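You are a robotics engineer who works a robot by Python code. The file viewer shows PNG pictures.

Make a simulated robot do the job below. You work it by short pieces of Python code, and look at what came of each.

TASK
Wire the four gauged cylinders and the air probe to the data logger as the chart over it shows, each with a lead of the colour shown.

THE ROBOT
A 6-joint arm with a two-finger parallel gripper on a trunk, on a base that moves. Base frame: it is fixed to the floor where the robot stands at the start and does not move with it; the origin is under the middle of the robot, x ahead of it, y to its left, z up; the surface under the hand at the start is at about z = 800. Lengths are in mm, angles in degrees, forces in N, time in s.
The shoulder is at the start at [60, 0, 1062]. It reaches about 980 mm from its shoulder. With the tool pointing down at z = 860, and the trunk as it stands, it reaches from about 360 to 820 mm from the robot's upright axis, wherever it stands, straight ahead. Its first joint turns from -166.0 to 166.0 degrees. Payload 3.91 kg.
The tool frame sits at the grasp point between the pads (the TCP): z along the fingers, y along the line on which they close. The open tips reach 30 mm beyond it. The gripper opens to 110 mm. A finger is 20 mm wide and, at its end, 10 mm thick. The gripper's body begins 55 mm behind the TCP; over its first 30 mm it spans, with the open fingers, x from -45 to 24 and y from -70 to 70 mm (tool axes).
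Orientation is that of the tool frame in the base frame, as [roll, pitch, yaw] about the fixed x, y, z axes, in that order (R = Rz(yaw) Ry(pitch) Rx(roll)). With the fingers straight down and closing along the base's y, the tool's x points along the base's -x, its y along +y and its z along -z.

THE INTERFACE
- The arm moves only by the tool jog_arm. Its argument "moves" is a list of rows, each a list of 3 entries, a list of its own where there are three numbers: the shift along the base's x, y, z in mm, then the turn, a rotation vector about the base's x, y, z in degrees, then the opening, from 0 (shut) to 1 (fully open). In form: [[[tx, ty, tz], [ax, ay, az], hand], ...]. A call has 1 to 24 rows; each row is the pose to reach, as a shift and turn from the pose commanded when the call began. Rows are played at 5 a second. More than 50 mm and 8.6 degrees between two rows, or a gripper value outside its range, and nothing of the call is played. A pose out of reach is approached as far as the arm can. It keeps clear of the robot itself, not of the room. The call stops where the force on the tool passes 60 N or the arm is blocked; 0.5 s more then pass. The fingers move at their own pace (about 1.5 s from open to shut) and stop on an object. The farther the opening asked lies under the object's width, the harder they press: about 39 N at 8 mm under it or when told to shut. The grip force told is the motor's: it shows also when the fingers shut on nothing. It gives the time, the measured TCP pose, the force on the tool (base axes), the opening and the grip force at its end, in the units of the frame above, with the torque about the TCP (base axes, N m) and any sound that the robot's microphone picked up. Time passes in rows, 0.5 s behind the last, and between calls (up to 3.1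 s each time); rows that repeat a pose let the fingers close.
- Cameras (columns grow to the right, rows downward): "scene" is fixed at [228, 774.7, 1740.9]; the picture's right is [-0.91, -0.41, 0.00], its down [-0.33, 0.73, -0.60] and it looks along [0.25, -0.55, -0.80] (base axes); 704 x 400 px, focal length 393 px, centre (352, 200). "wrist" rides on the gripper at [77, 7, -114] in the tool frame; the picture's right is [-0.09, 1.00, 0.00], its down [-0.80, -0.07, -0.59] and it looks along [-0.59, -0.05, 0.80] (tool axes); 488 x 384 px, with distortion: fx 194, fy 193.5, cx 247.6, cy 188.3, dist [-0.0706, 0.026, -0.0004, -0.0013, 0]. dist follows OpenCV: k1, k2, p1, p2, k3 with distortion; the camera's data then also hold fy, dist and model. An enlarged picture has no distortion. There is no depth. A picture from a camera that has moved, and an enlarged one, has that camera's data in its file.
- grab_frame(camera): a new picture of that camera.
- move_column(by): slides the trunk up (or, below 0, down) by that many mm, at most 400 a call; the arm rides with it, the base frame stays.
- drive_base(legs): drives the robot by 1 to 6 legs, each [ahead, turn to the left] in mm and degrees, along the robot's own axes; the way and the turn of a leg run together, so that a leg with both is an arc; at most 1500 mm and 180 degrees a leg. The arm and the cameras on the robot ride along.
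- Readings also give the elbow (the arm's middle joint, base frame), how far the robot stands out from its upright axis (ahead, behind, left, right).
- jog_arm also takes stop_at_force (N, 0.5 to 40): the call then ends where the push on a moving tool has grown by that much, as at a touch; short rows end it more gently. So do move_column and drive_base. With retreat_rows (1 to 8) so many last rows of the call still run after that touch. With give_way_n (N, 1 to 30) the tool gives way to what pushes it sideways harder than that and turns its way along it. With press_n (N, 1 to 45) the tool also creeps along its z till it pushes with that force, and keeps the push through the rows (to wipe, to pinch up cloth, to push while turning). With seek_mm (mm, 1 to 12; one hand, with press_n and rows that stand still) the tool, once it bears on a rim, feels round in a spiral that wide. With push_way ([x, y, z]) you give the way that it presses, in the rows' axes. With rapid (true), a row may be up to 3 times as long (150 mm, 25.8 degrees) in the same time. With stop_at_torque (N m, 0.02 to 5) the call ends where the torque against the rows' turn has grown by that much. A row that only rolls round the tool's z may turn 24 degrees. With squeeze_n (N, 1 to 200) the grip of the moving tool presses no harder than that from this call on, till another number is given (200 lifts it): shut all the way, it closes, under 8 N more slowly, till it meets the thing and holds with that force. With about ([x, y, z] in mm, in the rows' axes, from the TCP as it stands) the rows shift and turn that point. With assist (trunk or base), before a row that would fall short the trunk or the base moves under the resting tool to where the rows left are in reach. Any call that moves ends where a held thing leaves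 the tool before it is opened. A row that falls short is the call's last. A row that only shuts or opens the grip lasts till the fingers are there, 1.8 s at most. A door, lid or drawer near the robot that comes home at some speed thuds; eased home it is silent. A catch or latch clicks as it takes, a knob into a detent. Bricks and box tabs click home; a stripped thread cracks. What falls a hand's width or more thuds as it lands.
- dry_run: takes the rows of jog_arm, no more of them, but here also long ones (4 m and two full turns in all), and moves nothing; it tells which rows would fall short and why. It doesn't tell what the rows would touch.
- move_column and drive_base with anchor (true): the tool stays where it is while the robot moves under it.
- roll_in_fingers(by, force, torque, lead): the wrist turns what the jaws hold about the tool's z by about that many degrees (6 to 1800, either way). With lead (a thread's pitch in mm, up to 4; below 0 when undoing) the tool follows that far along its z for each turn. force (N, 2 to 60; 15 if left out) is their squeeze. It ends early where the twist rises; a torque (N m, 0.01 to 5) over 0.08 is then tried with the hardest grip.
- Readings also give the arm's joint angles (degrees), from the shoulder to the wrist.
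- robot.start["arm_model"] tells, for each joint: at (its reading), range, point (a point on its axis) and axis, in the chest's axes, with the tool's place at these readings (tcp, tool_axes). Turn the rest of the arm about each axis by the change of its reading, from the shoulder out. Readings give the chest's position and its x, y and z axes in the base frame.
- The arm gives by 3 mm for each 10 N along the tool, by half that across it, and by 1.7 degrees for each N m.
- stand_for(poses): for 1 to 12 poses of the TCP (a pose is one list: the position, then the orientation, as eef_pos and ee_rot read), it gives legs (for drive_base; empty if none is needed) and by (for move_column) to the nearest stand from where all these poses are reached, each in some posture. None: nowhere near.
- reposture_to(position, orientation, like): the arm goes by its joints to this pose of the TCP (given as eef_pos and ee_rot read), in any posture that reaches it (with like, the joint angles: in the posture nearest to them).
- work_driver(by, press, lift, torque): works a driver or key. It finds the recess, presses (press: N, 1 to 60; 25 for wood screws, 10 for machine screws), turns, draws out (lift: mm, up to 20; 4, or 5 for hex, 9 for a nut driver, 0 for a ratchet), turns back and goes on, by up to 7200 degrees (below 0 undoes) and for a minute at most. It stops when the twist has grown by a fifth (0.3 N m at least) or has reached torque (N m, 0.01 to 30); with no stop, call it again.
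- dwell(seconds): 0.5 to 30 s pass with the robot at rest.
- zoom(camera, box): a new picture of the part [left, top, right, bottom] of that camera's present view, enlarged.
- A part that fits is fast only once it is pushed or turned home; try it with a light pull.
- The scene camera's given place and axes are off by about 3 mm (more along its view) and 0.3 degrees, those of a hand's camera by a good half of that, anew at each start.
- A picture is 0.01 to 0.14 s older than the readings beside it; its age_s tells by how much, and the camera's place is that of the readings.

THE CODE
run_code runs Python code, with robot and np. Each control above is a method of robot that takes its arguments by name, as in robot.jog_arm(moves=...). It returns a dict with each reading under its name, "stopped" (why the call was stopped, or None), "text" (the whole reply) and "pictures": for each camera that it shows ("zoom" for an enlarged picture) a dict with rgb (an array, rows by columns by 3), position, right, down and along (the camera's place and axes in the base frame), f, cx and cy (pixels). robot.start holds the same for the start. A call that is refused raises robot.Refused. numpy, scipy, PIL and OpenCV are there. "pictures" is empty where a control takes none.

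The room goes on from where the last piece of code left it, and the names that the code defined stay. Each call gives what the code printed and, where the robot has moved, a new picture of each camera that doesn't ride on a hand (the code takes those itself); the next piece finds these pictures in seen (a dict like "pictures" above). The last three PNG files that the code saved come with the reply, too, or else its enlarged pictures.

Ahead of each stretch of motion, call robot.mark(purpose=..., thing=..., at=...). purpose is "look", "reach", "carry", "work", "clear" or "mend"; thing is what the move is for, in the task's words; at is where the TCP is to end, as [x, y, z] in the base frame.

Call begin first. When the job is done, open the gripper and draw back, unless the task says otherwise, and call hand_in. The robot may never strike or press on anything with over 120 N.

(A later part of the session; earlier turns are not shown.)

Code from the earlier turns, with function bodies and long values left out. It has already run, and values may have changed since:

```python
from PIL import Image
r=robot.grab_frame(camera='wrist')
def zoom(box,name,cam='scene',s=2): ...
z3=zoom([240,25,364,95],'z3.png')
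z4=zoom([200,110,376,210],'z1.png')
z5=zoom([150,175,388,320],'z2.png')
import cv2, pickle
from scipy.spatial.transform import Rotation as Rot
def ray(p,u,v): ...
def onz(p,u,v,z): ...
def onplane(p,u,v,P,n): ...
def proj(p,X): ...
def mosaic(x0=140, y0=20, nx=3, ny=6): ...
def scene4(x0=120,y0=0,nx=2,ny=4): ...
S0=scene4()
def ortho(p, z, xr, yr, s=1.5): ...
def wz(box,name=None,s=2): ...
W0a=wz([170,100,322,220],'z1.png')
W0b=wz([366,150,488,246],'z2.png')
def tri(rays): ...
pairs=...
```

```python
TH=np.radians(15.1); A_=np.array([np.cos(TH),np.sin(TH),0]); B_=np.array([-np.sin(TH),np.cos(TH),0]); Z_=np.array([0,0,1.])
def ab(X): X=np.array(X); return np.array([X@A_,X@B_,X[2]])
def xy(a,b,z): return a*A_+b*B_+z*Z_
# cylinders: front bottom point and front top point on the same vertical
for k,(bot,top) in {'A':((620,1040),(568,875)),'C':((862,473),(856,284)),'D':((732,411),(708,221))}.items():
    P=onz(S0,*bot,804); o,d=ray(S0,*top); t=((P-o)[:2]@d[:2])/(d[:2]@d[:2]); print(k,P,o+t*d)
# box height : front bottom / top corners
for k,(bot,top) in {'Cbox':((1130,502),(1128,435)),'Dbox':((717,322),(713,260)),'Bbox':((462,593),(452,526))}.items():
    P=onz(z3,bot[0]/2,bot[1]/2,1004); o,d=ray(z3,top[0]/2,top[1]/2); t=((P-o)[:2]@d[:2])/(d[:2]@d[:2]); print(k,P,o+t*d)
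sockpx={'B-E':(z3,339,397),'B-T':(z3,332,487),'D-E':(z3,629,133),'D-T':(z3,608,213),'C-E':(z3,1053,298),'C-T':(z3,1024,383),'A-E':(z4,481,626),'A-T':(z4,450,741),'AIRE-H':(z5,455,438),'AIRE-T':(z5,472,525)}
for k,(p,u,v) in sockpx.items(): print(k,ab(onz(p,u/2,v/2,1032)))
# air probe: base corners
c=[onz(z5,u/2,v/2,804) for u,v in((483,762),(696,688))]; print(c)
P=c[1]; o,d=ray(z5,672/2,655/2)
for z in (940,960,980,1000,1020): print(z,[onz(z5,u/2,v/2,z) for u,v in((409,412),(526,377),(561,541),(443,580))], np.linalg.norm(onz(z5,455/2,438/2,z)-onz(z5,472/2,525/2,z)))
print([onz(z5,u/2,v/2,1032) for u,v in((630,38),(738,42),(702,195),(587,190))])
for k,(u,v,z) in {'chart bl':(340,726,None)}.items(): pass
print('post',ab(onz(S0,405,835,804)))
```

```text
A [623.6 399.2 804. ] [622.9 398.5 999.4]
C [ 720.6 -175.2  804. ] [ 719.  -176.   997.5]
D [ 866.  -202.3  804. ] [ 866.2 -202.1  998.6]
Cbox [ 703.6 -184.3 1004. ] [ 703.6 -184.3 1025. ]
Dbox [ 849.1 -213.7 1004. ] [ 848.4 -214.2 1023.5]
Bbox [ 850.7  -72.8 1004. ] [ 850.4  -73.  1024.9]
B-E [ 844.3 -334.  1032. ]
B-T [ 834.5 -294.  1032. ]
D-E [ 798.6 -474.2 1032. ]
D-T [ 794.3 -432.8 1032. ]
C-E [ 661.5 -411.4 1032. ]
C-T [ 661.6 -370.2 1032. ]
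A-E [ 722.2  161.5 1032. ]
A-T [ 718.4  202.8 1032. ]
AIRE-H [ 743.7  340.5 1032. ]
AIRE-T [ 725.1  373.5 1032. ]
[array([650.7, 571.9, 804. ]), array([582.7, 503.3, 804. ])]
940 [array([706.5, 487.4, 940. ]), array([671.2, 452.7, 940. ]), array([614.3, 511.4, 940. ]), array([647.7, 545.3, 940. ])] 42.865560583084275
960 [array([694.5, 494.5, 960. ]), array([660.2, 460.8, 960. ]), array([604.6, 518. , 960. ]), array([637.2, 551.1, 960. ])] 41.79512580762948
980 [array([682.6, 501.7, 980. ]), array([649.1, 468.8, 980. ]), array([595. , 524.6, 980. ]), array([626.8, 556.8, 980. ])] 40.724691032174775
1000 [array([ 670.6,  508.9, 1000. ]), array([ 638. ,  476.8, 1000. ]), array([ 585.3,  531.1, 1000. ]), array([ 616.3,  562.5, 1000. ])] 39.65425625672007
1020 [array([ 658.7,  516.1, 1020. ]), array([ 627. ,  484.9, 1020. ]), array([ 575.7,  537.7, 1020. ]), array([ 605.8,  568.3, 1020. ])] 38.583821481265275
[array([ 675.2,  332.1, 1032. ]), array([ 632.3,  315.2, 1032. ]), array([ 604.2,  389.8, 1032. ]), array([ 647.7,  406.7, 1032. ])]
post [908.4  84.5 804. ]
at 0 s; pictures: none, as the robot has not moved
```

```python
AM=robot.start['arm_model']
JI=[0,1,3,4,5,6]
AX=np.array(AM['axis'])[JI]; AX/=np.linalg.norm(AX,axis=1)[:,None]; PT=np.array(AM['point'])[JI]; Q0=np.array(AM['at'])[JI]; RG=np.array(AM['range'])[JI]
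T0=np.array(AM['tcp']); R0=np.array(AM['tool_axes']).T
def fk(q,chest,full=False):
    R=np.eye(3);t=np.zeros(3);J=[];pts=[]
    for i in range(6):
        J.append((R@AX[i],R@PT[i]+t+chest))
        Ri=Rot.from_rotvec(AX[i]*np.radians(q[i]-Q0[i])).as_matrix()
        t=t+R@(PT[i]-Ri@PT[i]); R=R@Ri
    p=R@T0+t+chest
    return (p,R@R0,J) if full else (p,R@R0)
def ik(p,R,q,chest,it=60):
    q=np.array(q,float)
    for _ in range(it):
        pp,RR,J=fk(q,chest,True)
        e=np.r_[(p-pp)/300,Rot.from_matrix(R@RR.T).as_rotvec()]
        if np.linalg.norm(e)<1e-4: break
        Jm=np.array([np.r_[np.cross(a,pp-o)/300,a] for a,o in J]).T
        dq=np.linalg.solve(Jm.T@Jm+1e-4*np.eye(6),Jm.T@e)
        m=np.abs(dq).max()
        if m>0.3: dq*=0.3/m
        q+=np.degrees(dq)
    return q,np.linalg.norm(e)*300
def nrm(v): v=np.array(v,float); return v/np.linalg.norm(v)
def toolR(d,u,phi):
    # d plug direction, u = unit vector (perp. to d) from hand toward plug ; case A
    f=np.radians(phi); z=u*np.cos(f)+d*np.sin(f); x=-d*np.cos(f)+u*np.sin(f)
    return np.stack([x,np.cross(z,x),z],1)
def hdir(deg): return np.cos(np.radians(deg))*A_+np.sin(np.radians(deg))*B_
cyl={k:onz(p,u/2,v/2,960 if 'AIRE' in k else 1020) for k,(p,u,v) in sockpx.items()}
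for k,v in cyl.items(): print(k,v,ab(v))
logs={n:xy(714.3,6-50*((n-1)%5),893.4 if n<=5 else 839.6) for n in range(1,11)}
def seedik(p,R,ch):
    best=None
    az=np.degrees(np.arctan2(p[1],p[0]-60))
    for j5 in (0,70,-70):
        for j7 in (0,100,-100):
            q,e=ik(p,R,[-az,20,95,j5,50,j7],ch)
            q[5]=(q[5]+180)%360-180; q[3]=(q[3]+180)%360-180
            if e<1 and q[4]>0 and q[2]>2: return q,e
    return q,e
phi=30
for zs in (1062,962,900,860):
    ch=np.array([0,0,zs]);print('--- shoulder',zs)
    for n in (6,10,1,5):
        R=toolR(A_,-Z_,phi); print('log',n,*seedik(logs[n]-15*A_-24*R[:,2],R,ch))
    for k,azs in (('B-E',(0,20)),('D-E',(0,15)),('C-T',(0,20)),('A-E',(0,-30)),('AIRE-T',(0,-20))):
        for az in azs:
            R=toolR(-Z_,hdir(az),phi); print(k,az,*seedik(cyl[k]+15*Z_-24*R[:,2],R,ch))
    for a,b,s in ((648,447,1),(365,295,1),(354,-463,-1),(620,-560,-1),(623,-315,-1)):
        R=toolR(s*B_,-Z_,phi); print('pick',a,b,*seedik(xy(a,b,811)-24*R[:,2],R,ch))
```

```text
B-E [ 913.6 -117.4 1020. ] [ 851.5 -351.3 1020. ]
B-T [ 893.4  -80.7 1020. ] [ 841.5 -310.6 1020. ]
D-E [ 905.8 -267.1 1020. ] [ 804.9 -493.8 1020. ]
D-T [ 890.6 -227.7 1020. ] [ 800.6 -451.8 1020. ]
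C-E [ 754.6 -241.8 1020. ] [ 665.5 -430.  1020. ]
C-T [ 743.8 -201.3 1020. ] [ 665.7 -388.1 1020. ]
A-E [ 662.4  336.7 1020. ] [ 727.3  152.5 1020. ]
A-T [ 647.8  376.3 1020. ] [ 723.5  194.6 1020. ]
AIRE-H [670.1 496.8 960. ] [776.4 305.1 960. ]
AIRE-T [640.8 526.6 960. ] [755.9 341.5 960. ]
--- shoulder 1062
log 6 [-17.4  42.6 105.3 -28.4   2.5  30.4] 0.0030324897892048267
log 10 [  3.6  45.2  99.2  53.6  11.5 -69.4] 0.00011999536332223465
log 1 [-17.4  36.8 105.2  -8.3   8.1  10.3] 0.0007183666180679396
log 5 [  3.6  39.7  99.2  37.   15.4 -52.4] 0.010053470305112127
B-E 0 [14.3 51.4 65.4 75.9 26.  89.9] 4.3731763052516035e-05
B-E 20 [18.5 60.2 47.9 65.6 49.9 91. ] 0.025600087602813147
D-E 0 [26.  59.9 48.5 64.7 39.  97.8] 0.0002604253049196386
D-E 15 [ 28.5  75.1  17.5  57.1  61.8 104.5] 0.006340957362455234
C-T 0 [27.2 34.1 98.5 96.4 35.9 57.6] 0.008074035022359996
C-T 20 [31.2 40.8 85.8 76.3 54.7 64.2] 0.014044452493709501
A-E 0 [ -34.7   28.2  109.3 -132.2   23.1  -35.3] 0.003825911226544053
A-E -30 [-43.3  35.4  96.1 -84.4  47.7 -59.4] 2.4005906285127285e-05
AIRE-T 0 [ -50.6   46.3   86.1 -101.9   30.9  -56.6] 2.6027501735600858e-05
AIRE-T -20 [-54.8  52.9  72.6 -78.4  49.8 -67.1] 0.028402295337289628
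pick 648 447 [-45.6  62.8  66.   39.8  42.3 -87.4] 0.018991877340755154
pick 365 295 [ -47.6   35.3  134.6  104.9   25.9 -160. ] 0.021191845659466593
pick 354 -463 [  33.2   39.9  120.5 -100.3   19.7  138.5] 0.014750281865902227
pick 620 -560 [ 22.3  66.4  58.2 -36.3  42.1  77.1] 0.0006553022434720959
pick 623 -315 [  3.   52.   90.3 -49.4  38.7 111.6] 1.2827431658499685e-05
--- shoulder 962
log 6 [-17.4  32.2 104.3  -5.   13.6   6.9] 0.0031125460057476913
log 10 [  3.6  35.4  98.3  28.2  19.8 -43.1] 0.011251449677847844
log 1 [-17.4  27.6 102.2  -3.4  20.3   5.2] 0.023302904635914595
log 5 [  3.6  31.1  96.1  21.7  25.7 -36. ] 0.002347942873763409
B-E 0 [ 14.3  46.6  58.6  56.1  30.8 112.3] 3.181897225184173e-05
B-E 20 [ 18.5  57.4  37.9  57.1  56.1 105.1] 0.01460382688609758
D-E 0 [ 26.   57.   38.6  52.7  45.7 113.9] 0.00019385942460682157
D-E 15 [ 28.5  67.5  18.2  53.4  65.1 111.5] 19.321414472900532
C-T 0 [27.2 26.8 93.2 79.1 36.4 79. ] 0.0002024408032918153
C-T 20 [31.2 34.5 80.3 68.8 58.2 77.8] 3.628486731308028e-05
A-E 0 [-34.7  20.  104.  -98.2  17.1 -71.3] 0.00016720476935547563
A-E -30 [-43.3  28.3  90.7 -73.7  50.1 -75.6] 3.517512132380424e-05
AIRE-T 0 [-50.6  38.6  83.  -83.6  30.4 -77.8] 0.00023241306202387096
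AIRE-T -20 [-54.8  46.   69.1 -70.4  52.5 -79.8] 9.136997511858332e-05
pick 648 447 [-45.6  54.4  66.1  34.9  48.8 -80.4] 0.00019385439031624247
pick 365 295 [ -47.6   19.6  134.7   72.4   26.2 -124.2] 0.0016002939505649313
pick 354 -463 [ 33.2  27.  120.6 -65.9  21.3 101.9] 0.0001452010381527557
pick 620 -560 [ 22.3  58.2  58.4 -31.9  48.8  70.8] 0.028339747246546906
pick 623 -315 [  3.   42.3  90.4 -41.8  45.4 101.4] 9.547406640029638e-05
--- shoulder 900
log 6 [-17.4  26.9 101.7  -3.2  21.4   5. ] 0.017348831412602225
log 10 [  3.6  30.5  95.7  20.9  26.7 -35.2] 0.001115285538670984
log 1 [-17.4  23.2  98.3  -2.4  28.5   4.2] 0.0013222137500063485
log 5 [  3.6  27.   92.3  17.   33.2 -30.7] 4.1072689554940114e-05
B-E 0 [ 14.3  45.5  51.   45.9  36.3 124.5] 0.007123921945508769
B-E 20 [ 18.5  60.8  21.4  51.   63.8 117.3] 0.014070187805535296
D-E 0 [ 26.   60.   23.2  44.7  54.  126.2] 0.002188688113066831
D-E 15 [ 28.5  74.4  -4.9  48.   74.7 125.4] 32.249074847559235
C-T 0 [27.2 23.8 87.9 68.6 38.7 92.2] 2.4527096296164453e-05
C-T 20 [31.2 32.  74.6 64.4 61.5 86.4] 0.003746916701484447
A-E 0 [ -34.7   16.4   98.8  -70.3   18.  -100.5] 0.000567822431702372
A-E -30 [-43.3  25.4  85.4 -67.4  52.9 -85.6] 0.0015439338551136185
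AIRE-T 0 [-50.6  35.1  78.9 -71.4  32.1 -92. ] 3.872244377026662e-05
AIRE-T -20 [-54.8  43.2  64.6 -65.3  55.4 -88.4] 0.006948502679006359
pick 648 447 [-45.6  50.4  63.8  32.1  54.1 -75.9] 3.321106690404697e-05
pick 365 295 [ -47.6   11.2  132.5   54.9   31.  -104.3] 0.00010200826107521921
pick 354 -463 [ 33.2  20.2 118.6 -48.9  26.2  83.4] 6.169747400680453e-05
pick 620 -560 [ 22.3  54.5  55.8 -29.3  54.2  66.7] 0.0031381338944625604
pick 623 -315 [  3.   37.3  88.5 -37.9  50.7  95.5] 6.175258809650584e-06
--- shoulder 860
log 6 [-17.4  24.1  99.3  -2.6  26.7   4.4] 0.0032253403711278842
log 10 [  3.6  27.8  93.3  17.9  31.5 -31.7] 6.341804283696718e-05
log 1 [-17.4  21.   95.1  -2.1  34.    3.8] 4.6824170159283864e-05
log 5 [  3.6  24.9  89.   15.   38.4 -28.2] 0.022120726782731172
B-E 0 [ 14.3  45.9  44.   40.3  41.1 131.6] 5.142796231398818e-05
B-E 20 [ 18.5  57.1  23.5  49.6  64.5 119.2] 11.76600987110125
D-E 0 [ 26.   69.2  -1.8  37.7  65.5 139. ] 10.263009009764987
D-E 15 [ 28.5  60.6  18.3  49.8  68.8 118.2] 49.51453498864703
C-T 0 [ 27.2  22.4  83.6  62.5  41.1 100.2] 0.00018383533478140958
C-T 20 [31.2 31.1 69.9 61.8 64.  92.1] 1.65167037929581e-05
A-E 0 [ -34.7   14.8   94.7  -55.6   20.6 -116.1] 0.00021871826579556683
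A-E -30 [-43.3  24.1  81.1 -63.7  55.2 -91.9] 1.156678216673906e-05
AIRE-T 0 [ -50.6   33.4   75.4  -64.    34.1 -100.8] 0.00031006502678909985
AIRE-T -20 [-54.8  42.   60.4 -62.2  57.7 -94.1] 2.794398081163e-05
pick 648 447 [-45.6  48.3  61.3  30.5  58.  -73.1] 0.02465797464724437
pick 365 295 [-47.6   6.6 130.2  46.7  35.4 -94.5] 0.010962661843970618
pick 354 -463 [ 33.2  16.3 116.6 -41.2  30.3  74.6] 0.0027419667410702683
pick 620 -560 [ 22.3  52.7  52.9 -27.8  58.3  64. ] 0.0014292197149202068
pick 623 -315 [  3.   34.6  86.5 -35.7  54.5  91.9] 0.005482811593677371
at 0 s; pictures: none, as the robot has not moved
```

```python
W0=r['pictures']['wrist']
def pose(r): return np.array(r['eef_pos'],float),Rot.from_euler('xyz',r['ee_rot'],degrees=True).as_matrix()
p0,Rr0=pose(robot.start)
def totool(pic,p,R):
    q=dict(pic); q['position']=R.T@(pic['position']-p)
    for k in('right','down','along'): q[k]=R.T@pic[k]
    return q
Wt=totool(W0,p0,Rr0); print(Wt['position'],*[np.round(Wt[k],4).tolist() for k in('right','down','along')])
for k,(u,v) in {'railL':(238,435),'railR':(772,406),'railL2':(188,521),'railR2':(829,489),'bodyL':(50,715),'bodyR':(940,610)}.items():
    print(k,onplane(Wt,u/2,v/2,[24,0,0],np.array([1.,0,0])))
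for k,(u,v) in {'tipL':(358,311),'tipR':(642,289),'tipL2':(371,350),'tipR2':(633,330),'tipLo':(340,313),'tipRo':(660,288)}.items():
    print(k,onz(Wt,u/2,v/2,30))
# plugs from the scene mosaic
PL={'blue1':((626,1352),(604,1436),(882,520),(888,486)),'blue2':((784,994),(770,1058),(955,347),(960,315)),'red1':((777,1312),(760,1395),(946,499),(951,464)),
'red2':((840,1212),(827,1290),(994,453),(999,419)),'red3':((892,1195),(879,1273),(1032,446),(1036,412)),'blue3':((962,1005),(949,1072),(1101,356),(1105,323)),
'red4':((956,1237),(942,1317),(1104,469),(1107,434)),'blue4':((1046,1048),(1035,1117),(1160,377),(1162,344)),'green':((1079,1292),(1071,1375),(1164,491),(1167,455)),'red5':((1125,1186),(1116,1261),(1209,443),(1212,408))}
for k,v in PL.items(): print(k,[ab(onz(S0,*uv,811))[:2] for uv in v])
for k,uv in {'A':(620,1040),'C':(862,473),'D':(732,411)}.items():
    P=onz(S0,*uv,804); d=nrm(np.r_[(P-S0['position'])[:2],0]); print(k,ab(P+50*d))
print('air base',[ab(onz(z5,u/2,v/2,804)) for u,v in((483,762),(696,688))])
for z in (834,844,854): print(z,[ab(onz(z5,u/2,v/2,z)) for u,v in((451,712),(672,652),(635,477))])
za=zoom([205,235,285,320],'z1.png')
```

```text
[  75.9    7.2 -112.2] [-0.0882, 0.9961, 0.0012] [-0.8004, -0.0701, -0.5955] [-0.5931, -0.0536, 0.8034]
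railL [ 24.  -51.4 -56.1]
railR [ 24.   55.9 -57.7]
railL2 [ 24.  -49.  -76.5]
railR2 [ 24.   53.9 -76.9]
bodyL [  24.   -48.1 -100.8]
bodyR [ 24.   54.6 -93.7]
tipL [  9.2 -55.2  30. ]
tipR [ 8.9 59.3 30. ]
tipL2 [ -9.9 -55.   30. ]
tipR2 [-9.7 57.9 30. ]
tipLo [  9.  -62.9  30. ]
tipRo [ 8.8 66.5 30. ]
blue1 [array([643.8, 424.6]), array([643.2, 472.4]), array([ 620.5, -293.1]), array([ 622.9, -336.1])]
blue2 [array([603.8, 174.8]), array([602.6, 223.6]), array([ 594.2, -537.2]), array([ 596.8, -586.8])]
red1 [array([561.6, 387.5]), array([560.8, 436.1]), array([ 570.4, -327.8]), array([ 573. , -373.2])]
red2 [array([536.6, 320.4]), array([534.9, 369.7]), array([ 537.5, -393.7]), array([ 539.2, -440.3])]
red3 [array([506.8, 304.4]), array([505.9, 354.5]), array([ 505.3, -408.4]), array([ 507.3, -455.4])]
blue3 [array([483.5, 164. ]), array([484.6, 214.9]), array([ 456.5, -545.7]), array([ 457.5, -596.6])]
red4 [array([463.4, 324.8]), array([464.3, 374.8]), array([ 439. , -388.2]), array([ 440.7, -435.3])]
blue4 [array([423.9, 187.2]), array([425.1, 237.7]), array([ 399.5, -523.5]), array([ 401.2, -573. ])]
green [array([385.5, 346.8]), array([385.1, 396.2]), array([ 384.9, -368.1]), array([ 385.6, -415.6])]
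red5 [array([364. , 275.3]), array([365.3, 324.3]), array([ 349.6, -437.7]), array([ 349.5, -486.6])]
A [732.1 180.3 804. ]
C [ 660.8 -405.7  804. ]
D [ 798.9 -468.4  804. ]
air base [array([777.2, 382.7, 804. ]), array([693.7, 334.1, 804. ])]
834 [array([787.4, 373.2, 834. ]), array([700.3, 330.9, 834. ]), array([743. , 249.6, 834. ])]
844 [array([783.4, 376.7, 844. ]), array([697.2, 334.9, 844. ]), array([739.5, 254.4, 844. ])]
854 [array([779.3, 380.2, 854. ]), array([694.2, 338.8, 854. ]), array([735.9, 259.3, 854. ])]
z1.png {'f': 1849.4, 'cx': 855.5, 'cy': -164.7} (400, 704, 3)
at 0 s; pictures: z1.png
```

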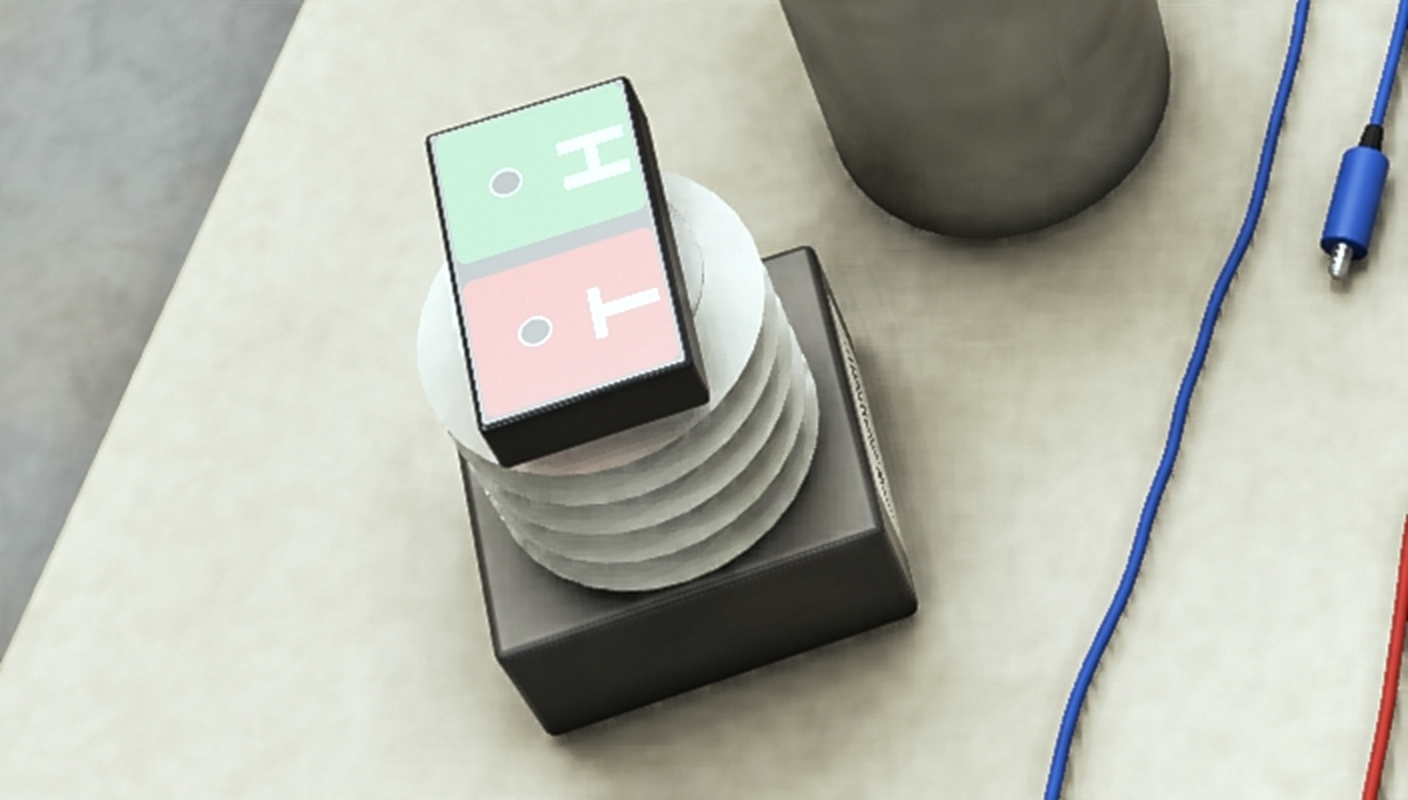

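```python
from scipy.spatial.transform import Slerp
from scipy.interpolate import CubicSpline, PchipInterpolator
ST={'r':robot.start}
LOG=[]
def upd(r,show=True):
    ST['r']=r; LOG.append({k:v for k,v in r.items() if k!='pictures'})
    if show:
        print('t',r['time_s'],'ab',ab(r['eef_pos']),'F',ab(r['contact_force']),'w',r['width'],'g',r['grasp_force'],'q',r['joint angles'],'stop',r['stopped'])
        ex=[l for l in r['text'].split('\n') if not any(l.startswith(k) for k in('time_s','eef_pos','ee_rot','contact_force','wrist_torque','width','grasp_force','joint angles','elbow','trunk travel','robot x','stands out','chest'))]
        if ex: print('   ',' | '.join(ex))
    return r
def cur(): return pose(ST['r'])
def curq(): return np.array(ST['r']['joint angles'])[JI]
def chest(): return np.array(ST['r']['chest position'],float)
def plan(wps,vmax=46.,wmax=8.0,start=None,ease=2.5):
    """smooth path through waypoints [(p,R)..] ; returns list of (p,R)"""
    W=[start or cur()]+list(wps)
    P=np.array([w[0] for w in W]); Rs=Rot.from_matrix(np.array([w[1] for w in W]))
    seg=np.array([max(np.linalg.norm(P[i+1]-P[i])/vmax,np.degrees((Rs[i+1]*Rs[i].inv()).magnitude())/wmax,1e-3) for i in range(len(W)-1)])
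    t=np.r_[0,np.cumsum(seg)]
    N=600; tt=np.linspace(0,t[-1],N)
    PP=PchipInterpolator(t,P)(tt) if len(W)>2 else P[0]+(P[1]-P[0])*(tt/t[-1])[:,None]
    Qs=Rs.as_quat()
    for i in range(1,len(Qs)):
        if Qs[i]@Qs[i-1]<0: Qs[i]*=-1
    RR=Rot.from_quat(PchipInterpolator(t,Qs)(tt)) if len(W)>2 else Slerp(t,Rs)(np.clip(tt,0,t[-1]))
    ds=np.maximum(np.linalg.norm(np.diff(PP,axis=0),axis=1)/vmax,np.degrees((RR[1:]*RR[:-1].inv()).magnitude())/wmax)
    s=np.r_[0,np.cumsum(ds)]; L=s[-1]
    n=1
    while True:
        k=np.arange(n)+0.5; v=np.minimum(1,np.minimum(k+0.3,n-k+0.1)/ease)
        if v.sum()>=L: break
        n+=1
    ss=np.cumsum(v)/v.sum()*L
    idx=np.interp(ss,s,np.arange(N)); out=[]
    sl=Slerp(np.arange(N),RR)
    for i in idx:
        out.append((np.array([np.interp(i,np.arange(N),PP[:,c]) for c in range(3)]),sl(min(i,N-1)).as_matrix()))
    return out
def check(path,q=None,ch=None,verbose=False):
    q=curq() if q is None else q; ch=chest() if ch is None else ch; Q=[q];E=[]
    for p,R in path:
        q,e=ik(p,R,q,ch);Q.append(q);E.append(e)
        if verbose: print(ab(p),q,round(e,1))
    Q=np.array(Q)
    print('rows',len(path),'qmin',Q.min(0),'qmax',Q.max(0),'max step',np.abs(np.diff(Q,axis=0)).max(0),'err %.1f'%max(E))
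    ok=max(E)<1 and np.all(Q.min(0)>RG[:,0]+2) and np.all(Q.max(0)<RG[:,1]-2) and np.abs(np.diff(Q,axis=0)).max()<25
    return ok,Q[-1]
def rows(path,hand,ref=None):
    p0,R0_=ref or cur()
    H=np.broadcast_to(np.array(hand,float),(len(path),))
    return [[(p-p0).round(2).tolist(),np.degrees(Rot.from_matrix(R@R0_.T).as_rotvec()).round(3).tolist(),float(h)] for (p,R),h in zip(path,H)]
def play(path,hand,**kw):
    H=np.array(np.broadcast_to(np.array(hand,float),(len(path),)))
    ref=cur(); i=0
    while i<len(path):
        r=upd(robot.jog_arm(moves=rows(path[i:i+24],H[i:i+24],ref),**kw))
        if r['stopped']: break
        ref=path[min(i+23,len(path)-1)]; i+=24
    return r
PHI=30; ZT=804.; RB=7.
def tcp_for(Gw,d,u,al=13.5,dn=24.8): return Gw-al*d-dn*u
def plug0(k,side):
    v=PL[k]; a,b=(v[0],v[1]) if side>0 else (v[2],v[3])
    Pa,Pb=onz(S0,*a,811),onz(S0,*b,811); d=nrm(Pb-Pa)
    return (Pa+Pb)/2-1*d,d
VIEWS=[]
def snap(tag=''):
    rr=robot.grab_frame(camera='wrist'); pic=rr['pictures']['wrist']; p,R=cur()
    pic['tcp']=(p,R); pic['tag']=tag
    VIEWS.append(pic); return pic
robot.mark(purpose='reach',thing='blue lead, plug for logger channel 6',at=[400,-277,1031])
upd(robot.move_column(by=-110))
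W1=snap('low'); print(totool(W1,*cur())['position'])
Image.fromarray(W1['rgb']).resize((976,768),Image.LANCZOS).save('w.png')
W1a=wz([190,60,342,180]); 
G,d=plug0('blue1',1); R=toolR(d,-Z_,PHI); ph=tcp_for(G,d,-Z_)+70*Z_
path=plan([(ph,R)]); check(path,verbose=True)
```

```text
t 1.9 ab [ 315.3 -372.4 1032.1] F [0.2 0.4 0.3] w 110.0 g 0.1 q [39.0, 6.7, 0.0, 106.5, 0.0, 66.7, -39.0] stop None
[  76.6    8.1 -111.9]
[ 320.6 -359.4 1030.1] [ 37.7   5.8 107.7   0.5  66.6 -39.5] 0.0
[ 332.4 -330.3 1025.5] [ 34.6   4.  110.7   1.9  65.4 -40.7] 0.0
[ 348.9 -289.8 1019.2] [ 29.9   1.8 114.3   3.9  63.9 -42.1] 0.0
[ 365.4 -249.3 1012.8] [ 24.8   0.1 117.3   5.9  62.3 -43.2] 0.0
[ 381.9 -208.8 1006.5] [ 19.3  -1.  119.7   7.9  60.7 -44.1] 0.0
[ 398.4 -168.4 1000.1] [ 13.6  -1.5 121.5   9.9  58.9 -44.8] 0.0
[ 414.9 -127.9  993.8] [  7.7  -1.4 122.6  12.   57.  -45.5] 0.0
[431.3 -87.4 987.5] [  1.8  -0.6 123.   14.1  54.9 -46.2] 0.0
[447.8 -46.9 981.1] [ -4.    0.8 122.8  16.1  52.8 -47.3] 0.0
[464.3  -6.4 974.8] [ -9.5   2.8 121.9  18.2  50.8 -48.6] 0.0
[480.8  34.  968.4] [-14.7   5.3 120.3  20.3  48.9 -50.4] 0.0
[497.3  74.5 962.1] [-19.4   8.2 118.   22.3  47.3 -52.5] 0.0
[513.8 115.  955.8] [-23.8  11.5 115.   24.3  46.1 -55. ] 0.0
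[530.3 155.5 949.4] [-27.7  15.2 111.4  26.1  45.3 -57.8] 0.0
[546.7 196.  943.1] [-31.3  19.1 107.1  27.8  45.  -60.7] 0.0
[563.2 236.5 936.7] [-34.4  23.3 102.   29.2  45.3 -63.7] 0.0
[579.7 276.9 930.4] [-37.3  27.7  96.2  30.3  46.1 -66.6] 0.0
[596.2 317.4 924.1] [-39.8  32.4  89.6  31.1  47.5 -69.4] 0.0
[612.7 357.9 917.7] [-42.1  37.6  81.9  31.6  49.7 -71.9] 0.0
[629.2 398.4 911.4] [-44.1  43.2  72.9  31.7  52.6 -74. ] 0.0
[639.7 424.3 907.3] [-45.3  47.2  66.2  31.6  55.  -75. ] 0.0
[643.7 434.  905.8] [-45.7  48.9  63.5  31.5  56.  -75.3] 0.0
rows 22 qmin [-45.7  -1.5  63.5   0.   45.  -75.3] qmax [ 39.   48.9 123.   31.7  66.7 -39. ] max step [5.9 5.6 9.  2.1 2.9 3. ] err 0.0
at 2 s; pictures: scene, w.png
```

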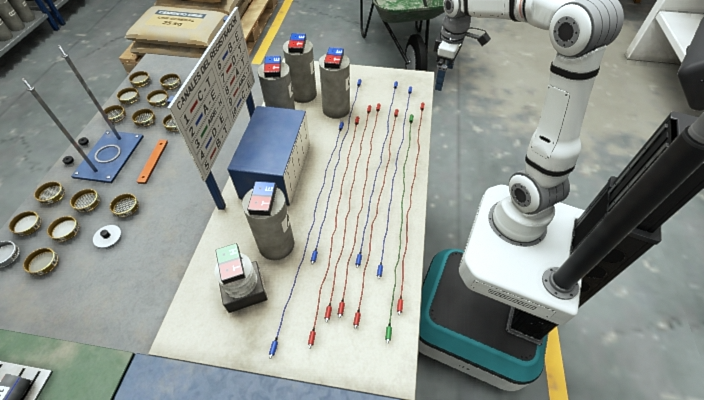

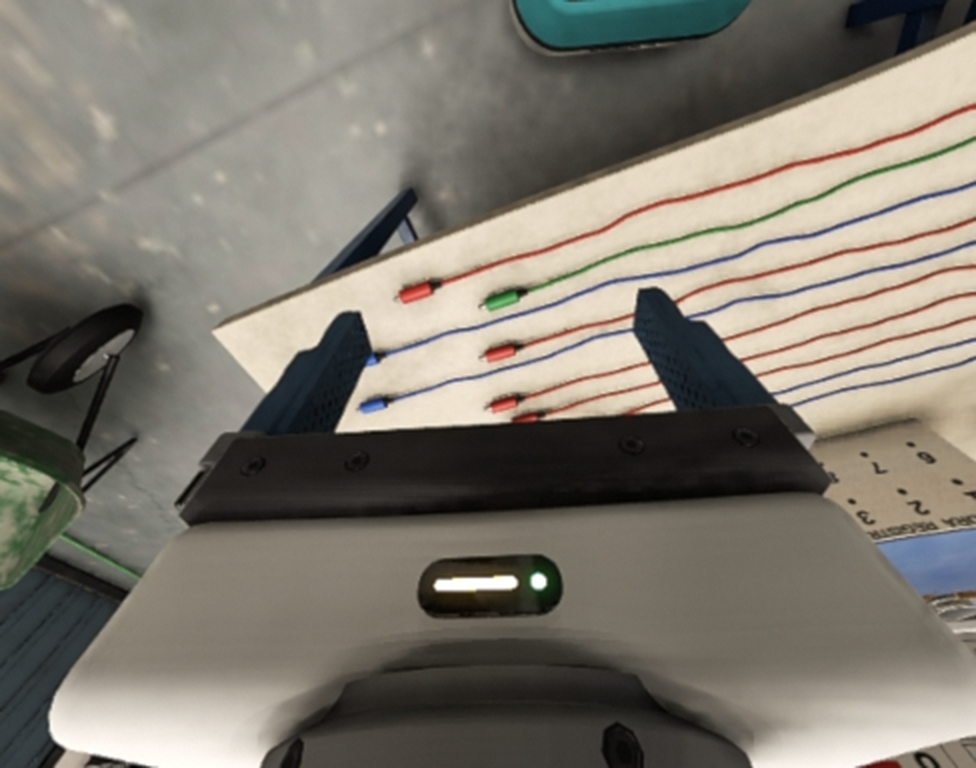

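```python
W1b=wz([380,180,488,265])
g=robot.zoom(camera='scene',box=[380,0,556,100])['pictures']['zoom']
p,R=cur()
im=cv2.resize(g['rgb'],None,fx=2,fy=2,interpolation=cv2.INTER_CUBIC)
for t in ([0,0,0],[77,7,-114],[10,55,30],[-10,55,30],[24,54,-55],[-24,54,-55],[-45,0,-85],[0,0,-205]):
    uv=proj(g,p+R@np.array(t,float))[0]*2; cv2.circle(im,(int(uv[0]),int(uv[1])),4,(255,0,255),-1)
Image.fromarray(im).save('z1.png')
print(ST['r']['text'])
for i in range(3):
    rr=robot.grab_frame(camera='wrist'); print(rr['pictures']['wrist']['position'],rr['text'])
```

```text
time_s: 1.9
eef_pos: [401.4, -277.4, 1032.1]
ee_rot: [180.0, -0.1, -180.0]
contact_force: [0.1, 0.4, 0.3]
wrist_torque: [0.02, 0.0, 0.05]
width: 110.0
grasp_force: 0.1
joint angles: [39.0, 6.7, 0.0, 106.5, 0.0, 66.7, -39.0]
elbow: [130.2, -50.6, 1348.1]
trunk travel left (down, up): [-377.0, 233.0]
robot x, y, heading: [-2.1, -1.4, 0.1]
stands out: [457.0, 260.0, 263.0, 347.0]
chest position: [-0.1, -0.8, 953.9]
chest axes: [[1.0, 0.0, -0.0001], [0.0, 1.0, 0.0001], [0.0001, -0.0001, 1.0]]
[ 325.  -269.3 1144.1] taken
[ 325.  -269.3 1144.1] taken
[ 325.  -269.3 1144.1] taken
at 2 s; pictures: z1.png
```

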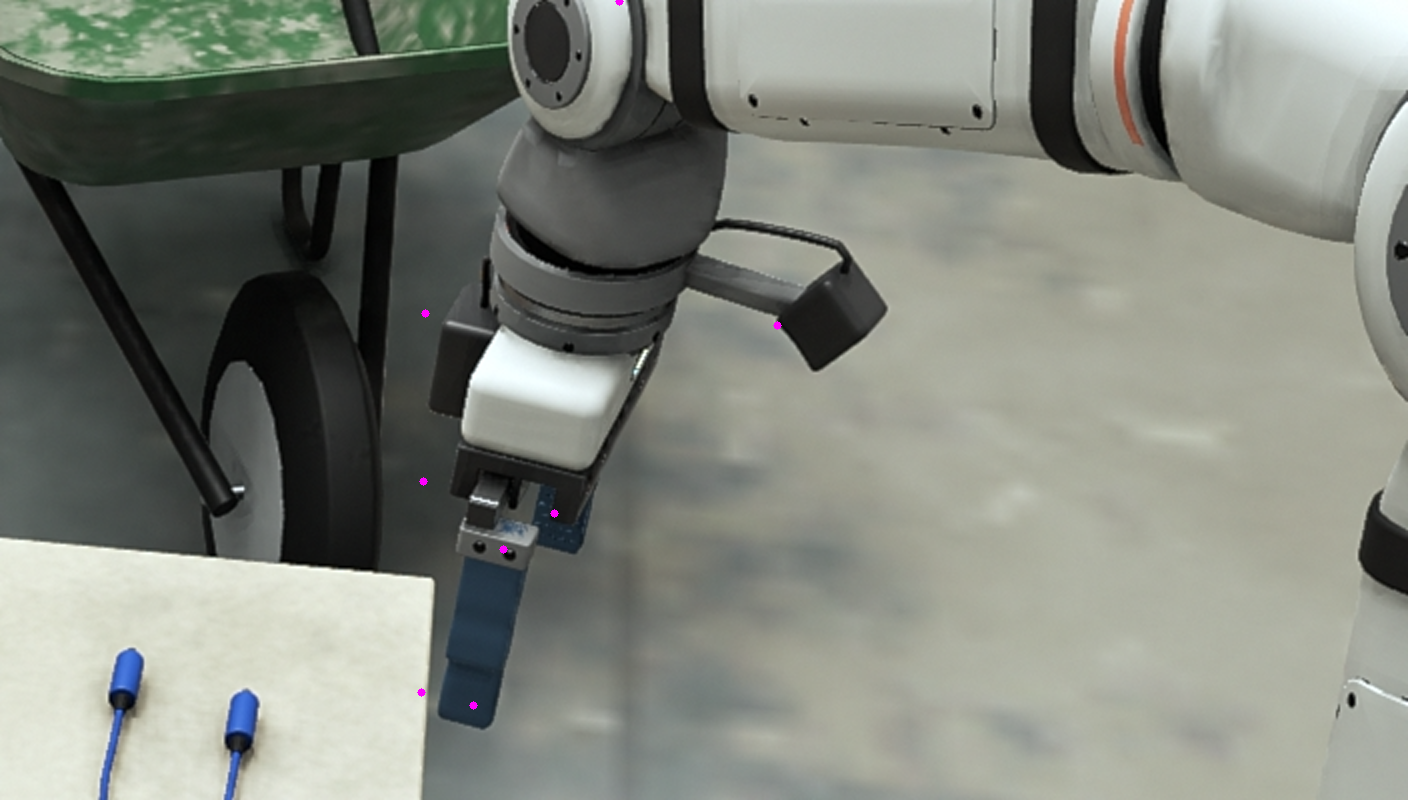

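```python
robot.mark(purpose='reach',thing='blue lead, plug for logger channel 6',at=tcp_for(G,d,-Z_).tolist())
play(path,np.linspace(1,26/110,len(path)))
W2=snap('hover1'); print(totool(W2,*cur())['position'], cur()[0]-ph)
Image.fromarray(W2['rgb']).resize((976,768),Image.LANCZOS).save('w.png')
uv=proj(W2,G)[0]; print(uv)
W2a=wz([uv[0]-55,uv[1]-43,uv[0]+55,uv[1]+43],'z1.png')
```

```text
t 6.7 ab [641.2 434.1 905.3] F [-0.3 -0.4 -0.9] w 26.1 g 0.0 q [-45.8, 48.5, 0.0, 64.4, 31.8, 55.5, -75.7] stop None
    joints allow a turn about the tool's z of: [240.0, -90.0]
[  77.8    5.2 -113.5] [-2.4 -0.5 -0.5]
[243.3 101. ]
at 7 s; pictures: scene, w.png, z1.png
```

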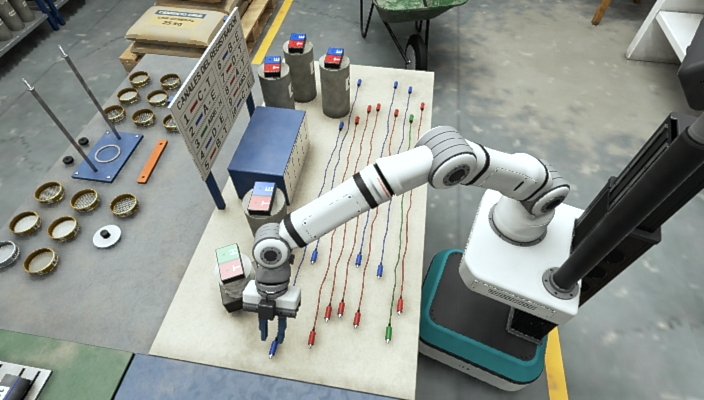

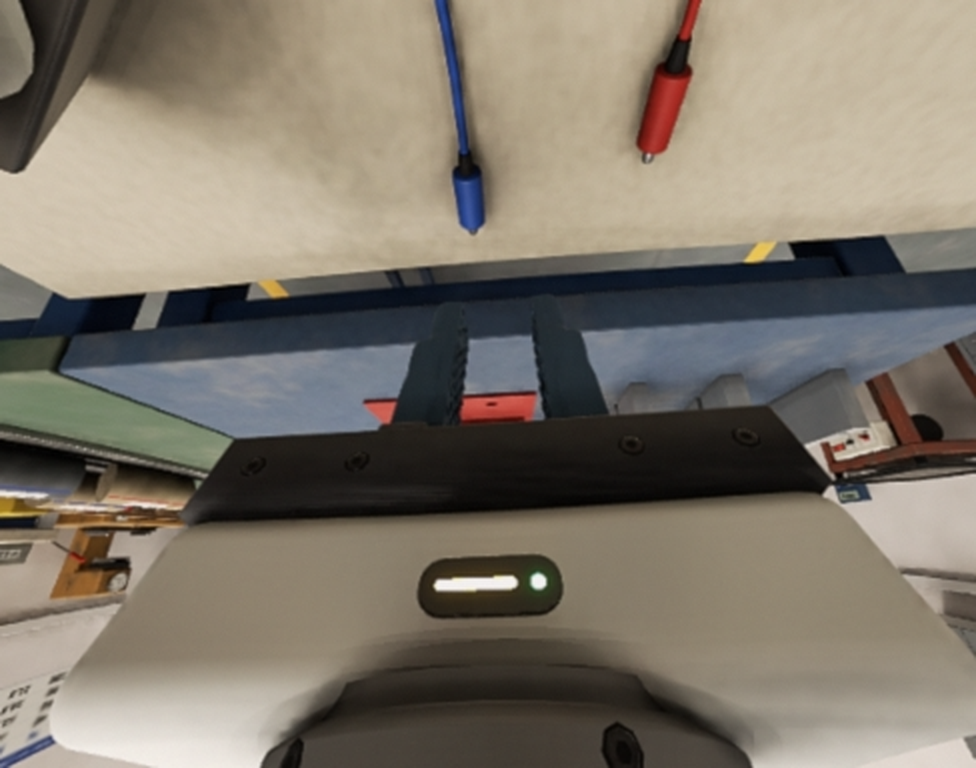

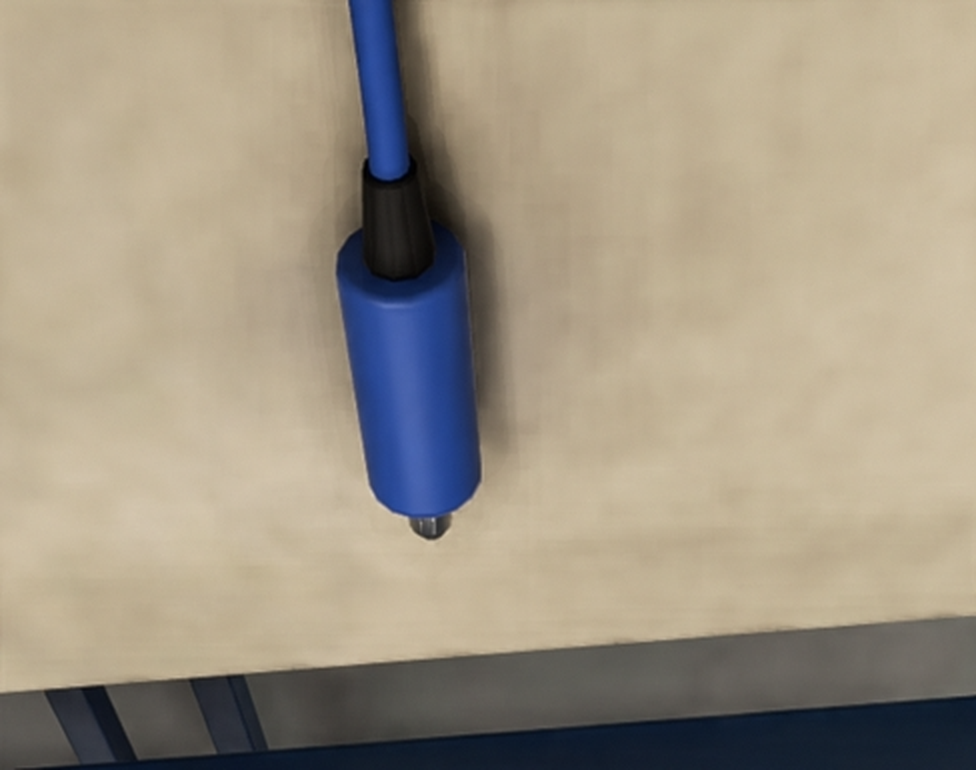

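```python
for V in VIEWS+[dict(W0,tcp=(p0,Rr0))]:
    t=totool(V,*V['tcp']); print(t['position'],np.round(t['right'],4).tolist(),np.round(t['along'],4).tolist())
F2=wz([205,135,295,206])
Ft=totool(F2,*cur())
im=cv2.resize(F2['rgb'],None,fx=2,fy=2,interpolation=cv2.INTER_CUBIC)
im=np.clip(255*(im/255.)**0.6,0,255).astype(np.uint8)
for s in (1,-1):
    for t in ([10,13*s,30],[-10,13*s,30],[10,23*s,30],[10,13*s,0]):
        uv=proj(Ft,np.array(t,float))[0]*2+0.5; cv2.circle(im,(int(uv[0]),int(uv[1])),3,(255,0,255),-1)
Image.fromarray(im).save('z1.png')
print({k:v for k,v in Ft.items() if k!='rgb'})
for z in (805,808,811,814):
    P=[onz(W2a,u/2,v/2,z) for u,v in((337,263),(467,256),(368,480),(481,472),(401,260),(425,476),(431,535),(390,168))]
    print(z,'dia',np.linalg.norm(P[0]-P[1]),np.linalg.norm(P[2]-P[3]),'len',np.linalg.norm(P[4]-P[5]),'pin',np.linalg.norm(P[6]-P[5]),'boot',np.linalg.norm(P[7]-P[4]),ab(P[4]),ab(P[5]))
g=zoom([215,270,333,370],'z2.png')
```

```text
[  76.6    8.1 -111.9] [-0.0875, 0.9961, 0.001] [-0.592, -0.0529, 0.8041]
[  77.8    5.2 -113.5] [-0.0852, 0.9964, -0.0009] [-0.593, -0.05, 0.8036]
[  75.9    7.2 -112.2] [-0.0882, 0.9961, 0.0012] [-0.5931, -0.0536, 0.8034]
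{'position': array([  77.8,    5.2, -113.5]), 'right': array([-0.1,  1. , -0. ]), 'down': array([-0.8, -0.1, -0.6]), 'along': array([-0.6, -0.1,  0.8]), 'f': 1040.7, 'cx': 230.6, 'cy': 289.4, 'age_s': 0.017}
805 dia 14.026237259713584 14.113103408165404 len 30.14237860628331 pin 9.923674069128504 boot 10.520837778483644 [651.5 434.4 805. ] [652.5 464.6 805. ]
808 dia 13.762751274872459 13.847985623415992 len 29.576147323760914 pin 9.737255645788505 boot 10.323201502118858 [651.3 432.1 808. ] [652.2 461.7 808. ]
811 dia 13.499265290031174 13.582867838666413 len 29.00991604123832 pin 9.550837222448727 boot 10.125565225754128 [651.  429.8 811. ] [651.9 458.7 811. ]
814 dia 13.235779305189993 13.317750053916946 len 28.4436847587157 pin 9.36441879910884 boot 9.927928949389342 [650.8 427.4 814. ] [651.6 455.8 814. ]
z2.png {'f': 1572.0, 'cx': 664.0, 'cy': -280.0} (400, 704, 3)
at 7 s; pictures: z1.png, z2.png
```

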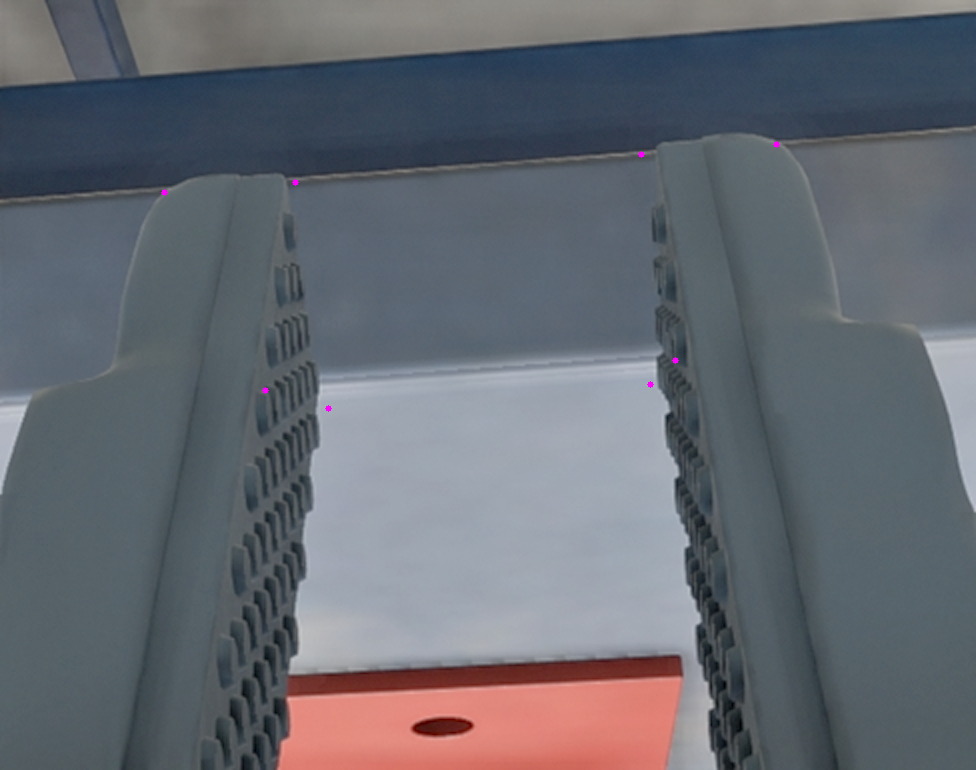

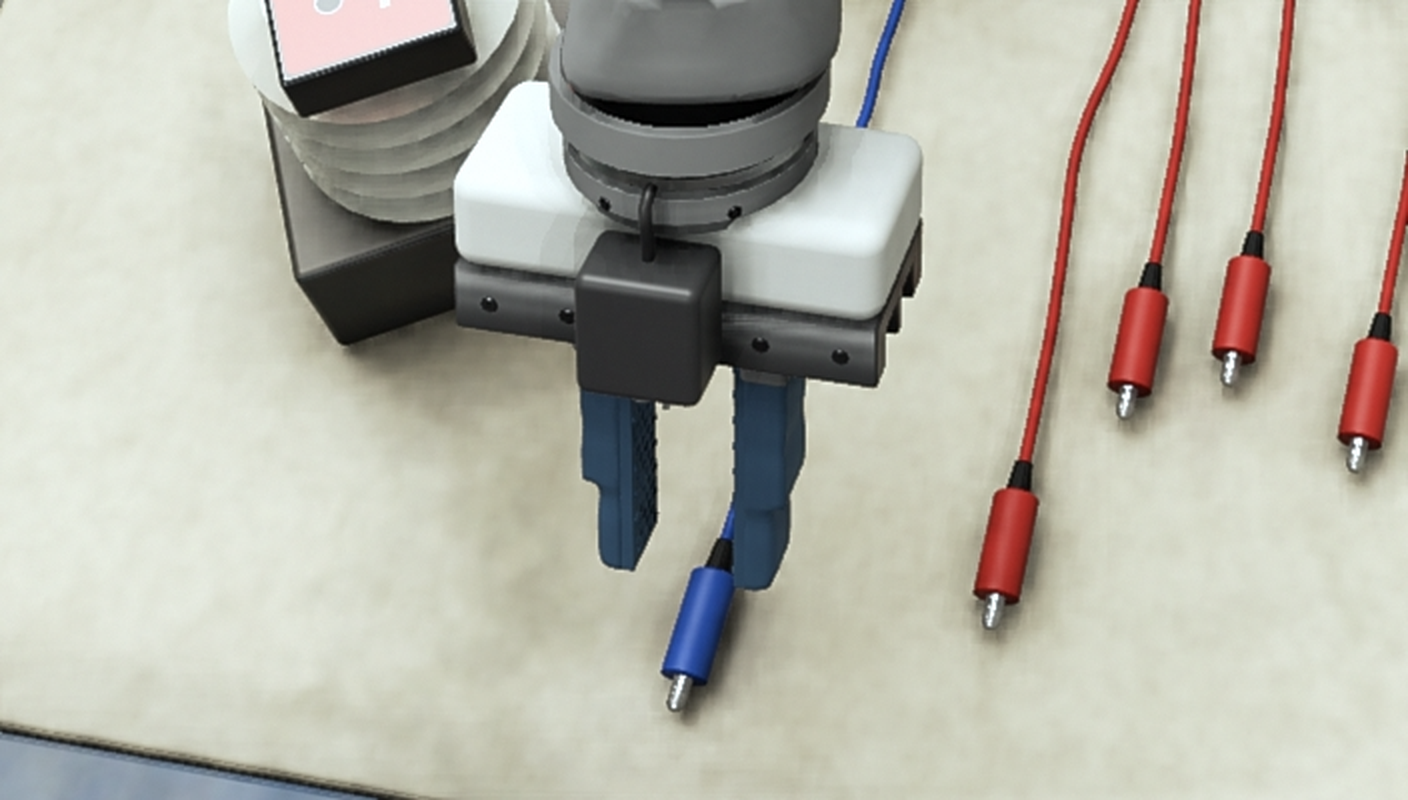

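```python
from scipy import ndimage as ndi
from scipy.optimize import least_squares
def darkblobs(pic,thr=0.55,amin=12,amax=4000,sig=12):
    g=pic['rgb'].astype(float).max(2); g=ndi.gaussian_filter(g,0.8)
    bg=ndi.grey_closing(g,size=(int(sig*3),int(sig*3)))
    m=g<thr*bg; L,n=ndi.label(m); out=[]
    for i in range(1,n+1):
        mm=L==i; a=mm.sum()
        if amin<a<amax:
            ys,xs=np.nonzero(mm); C=np.cov(np.stack([xs,ys])); ea=4*np.pi*np.sqrt(max(np.linalg.det(C),1e-9))
            if 0.93<a/ea<1.07: out.append((xs.mean(),ys.mean(),a))
    return out
b0=darkblobs(W0b);b1=darkblobs(W1b)
print(np.array(b0));print(np.array(b1))
Image.fromarray(W1b['rgb']).resize((976,768),Image.LANCZOS).save('z1.png')
def match(pic,bl,X):
    uv=proj(pic,X)[0]; B=np.array(bl)[:,:2]; i=np.argmin(np.linalg.norm(B-uv,axis=1)); return B[i],np.linalg.norm(B[i]-uv)
for n in (1,2,6,7):
    (a,ea),(b,eb)=match(W0b,b0,logs[n]),match(W1b,b1,logs[n])
    X,e=tri([ray(W0b,*a),ray(W1b,*b)]); print(n,round(ea),round(eb),ab(X),e)
```

```text
[[ 161.4  156.4 1178. ]
 [ 226.   176.6   56. ]
 [ 150.2  194.7   51. ]
 [ 286.6  226.2   76. ]
 [ 202.9  245.    71. ]
 [  28.9  267.8  234. ]
 [ 193.   300.    27. ]]
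[[ 242.3  155.8 1920. ]
 [ 345.8  191.   125. ]
 [ 239.8  212.8  117. ]
 [ 446.6  273.4  180. ]
 [ 326.8  295.4  166. ]
 [ 212.6  316.3  153. ]
 [ 452.3  378.8  279. ]
 [ 321.   378.8   56. ]
 [ 282.4  381.5   28. ]
 [ 267.   383.    13. ]]
1 4 4 [717.5   6.2 893.6] [0.5, 0.5]
2 4 3 [717.9 -43.3 893.4] [0.6, 0.6]
6 4 4 [717.8   6.4 839.7] [0.6, 0.6]
7 4 4 [717.6 -43.5 839.9] [0.6, 0.6]
at 7 s; pictures: z1.png
```

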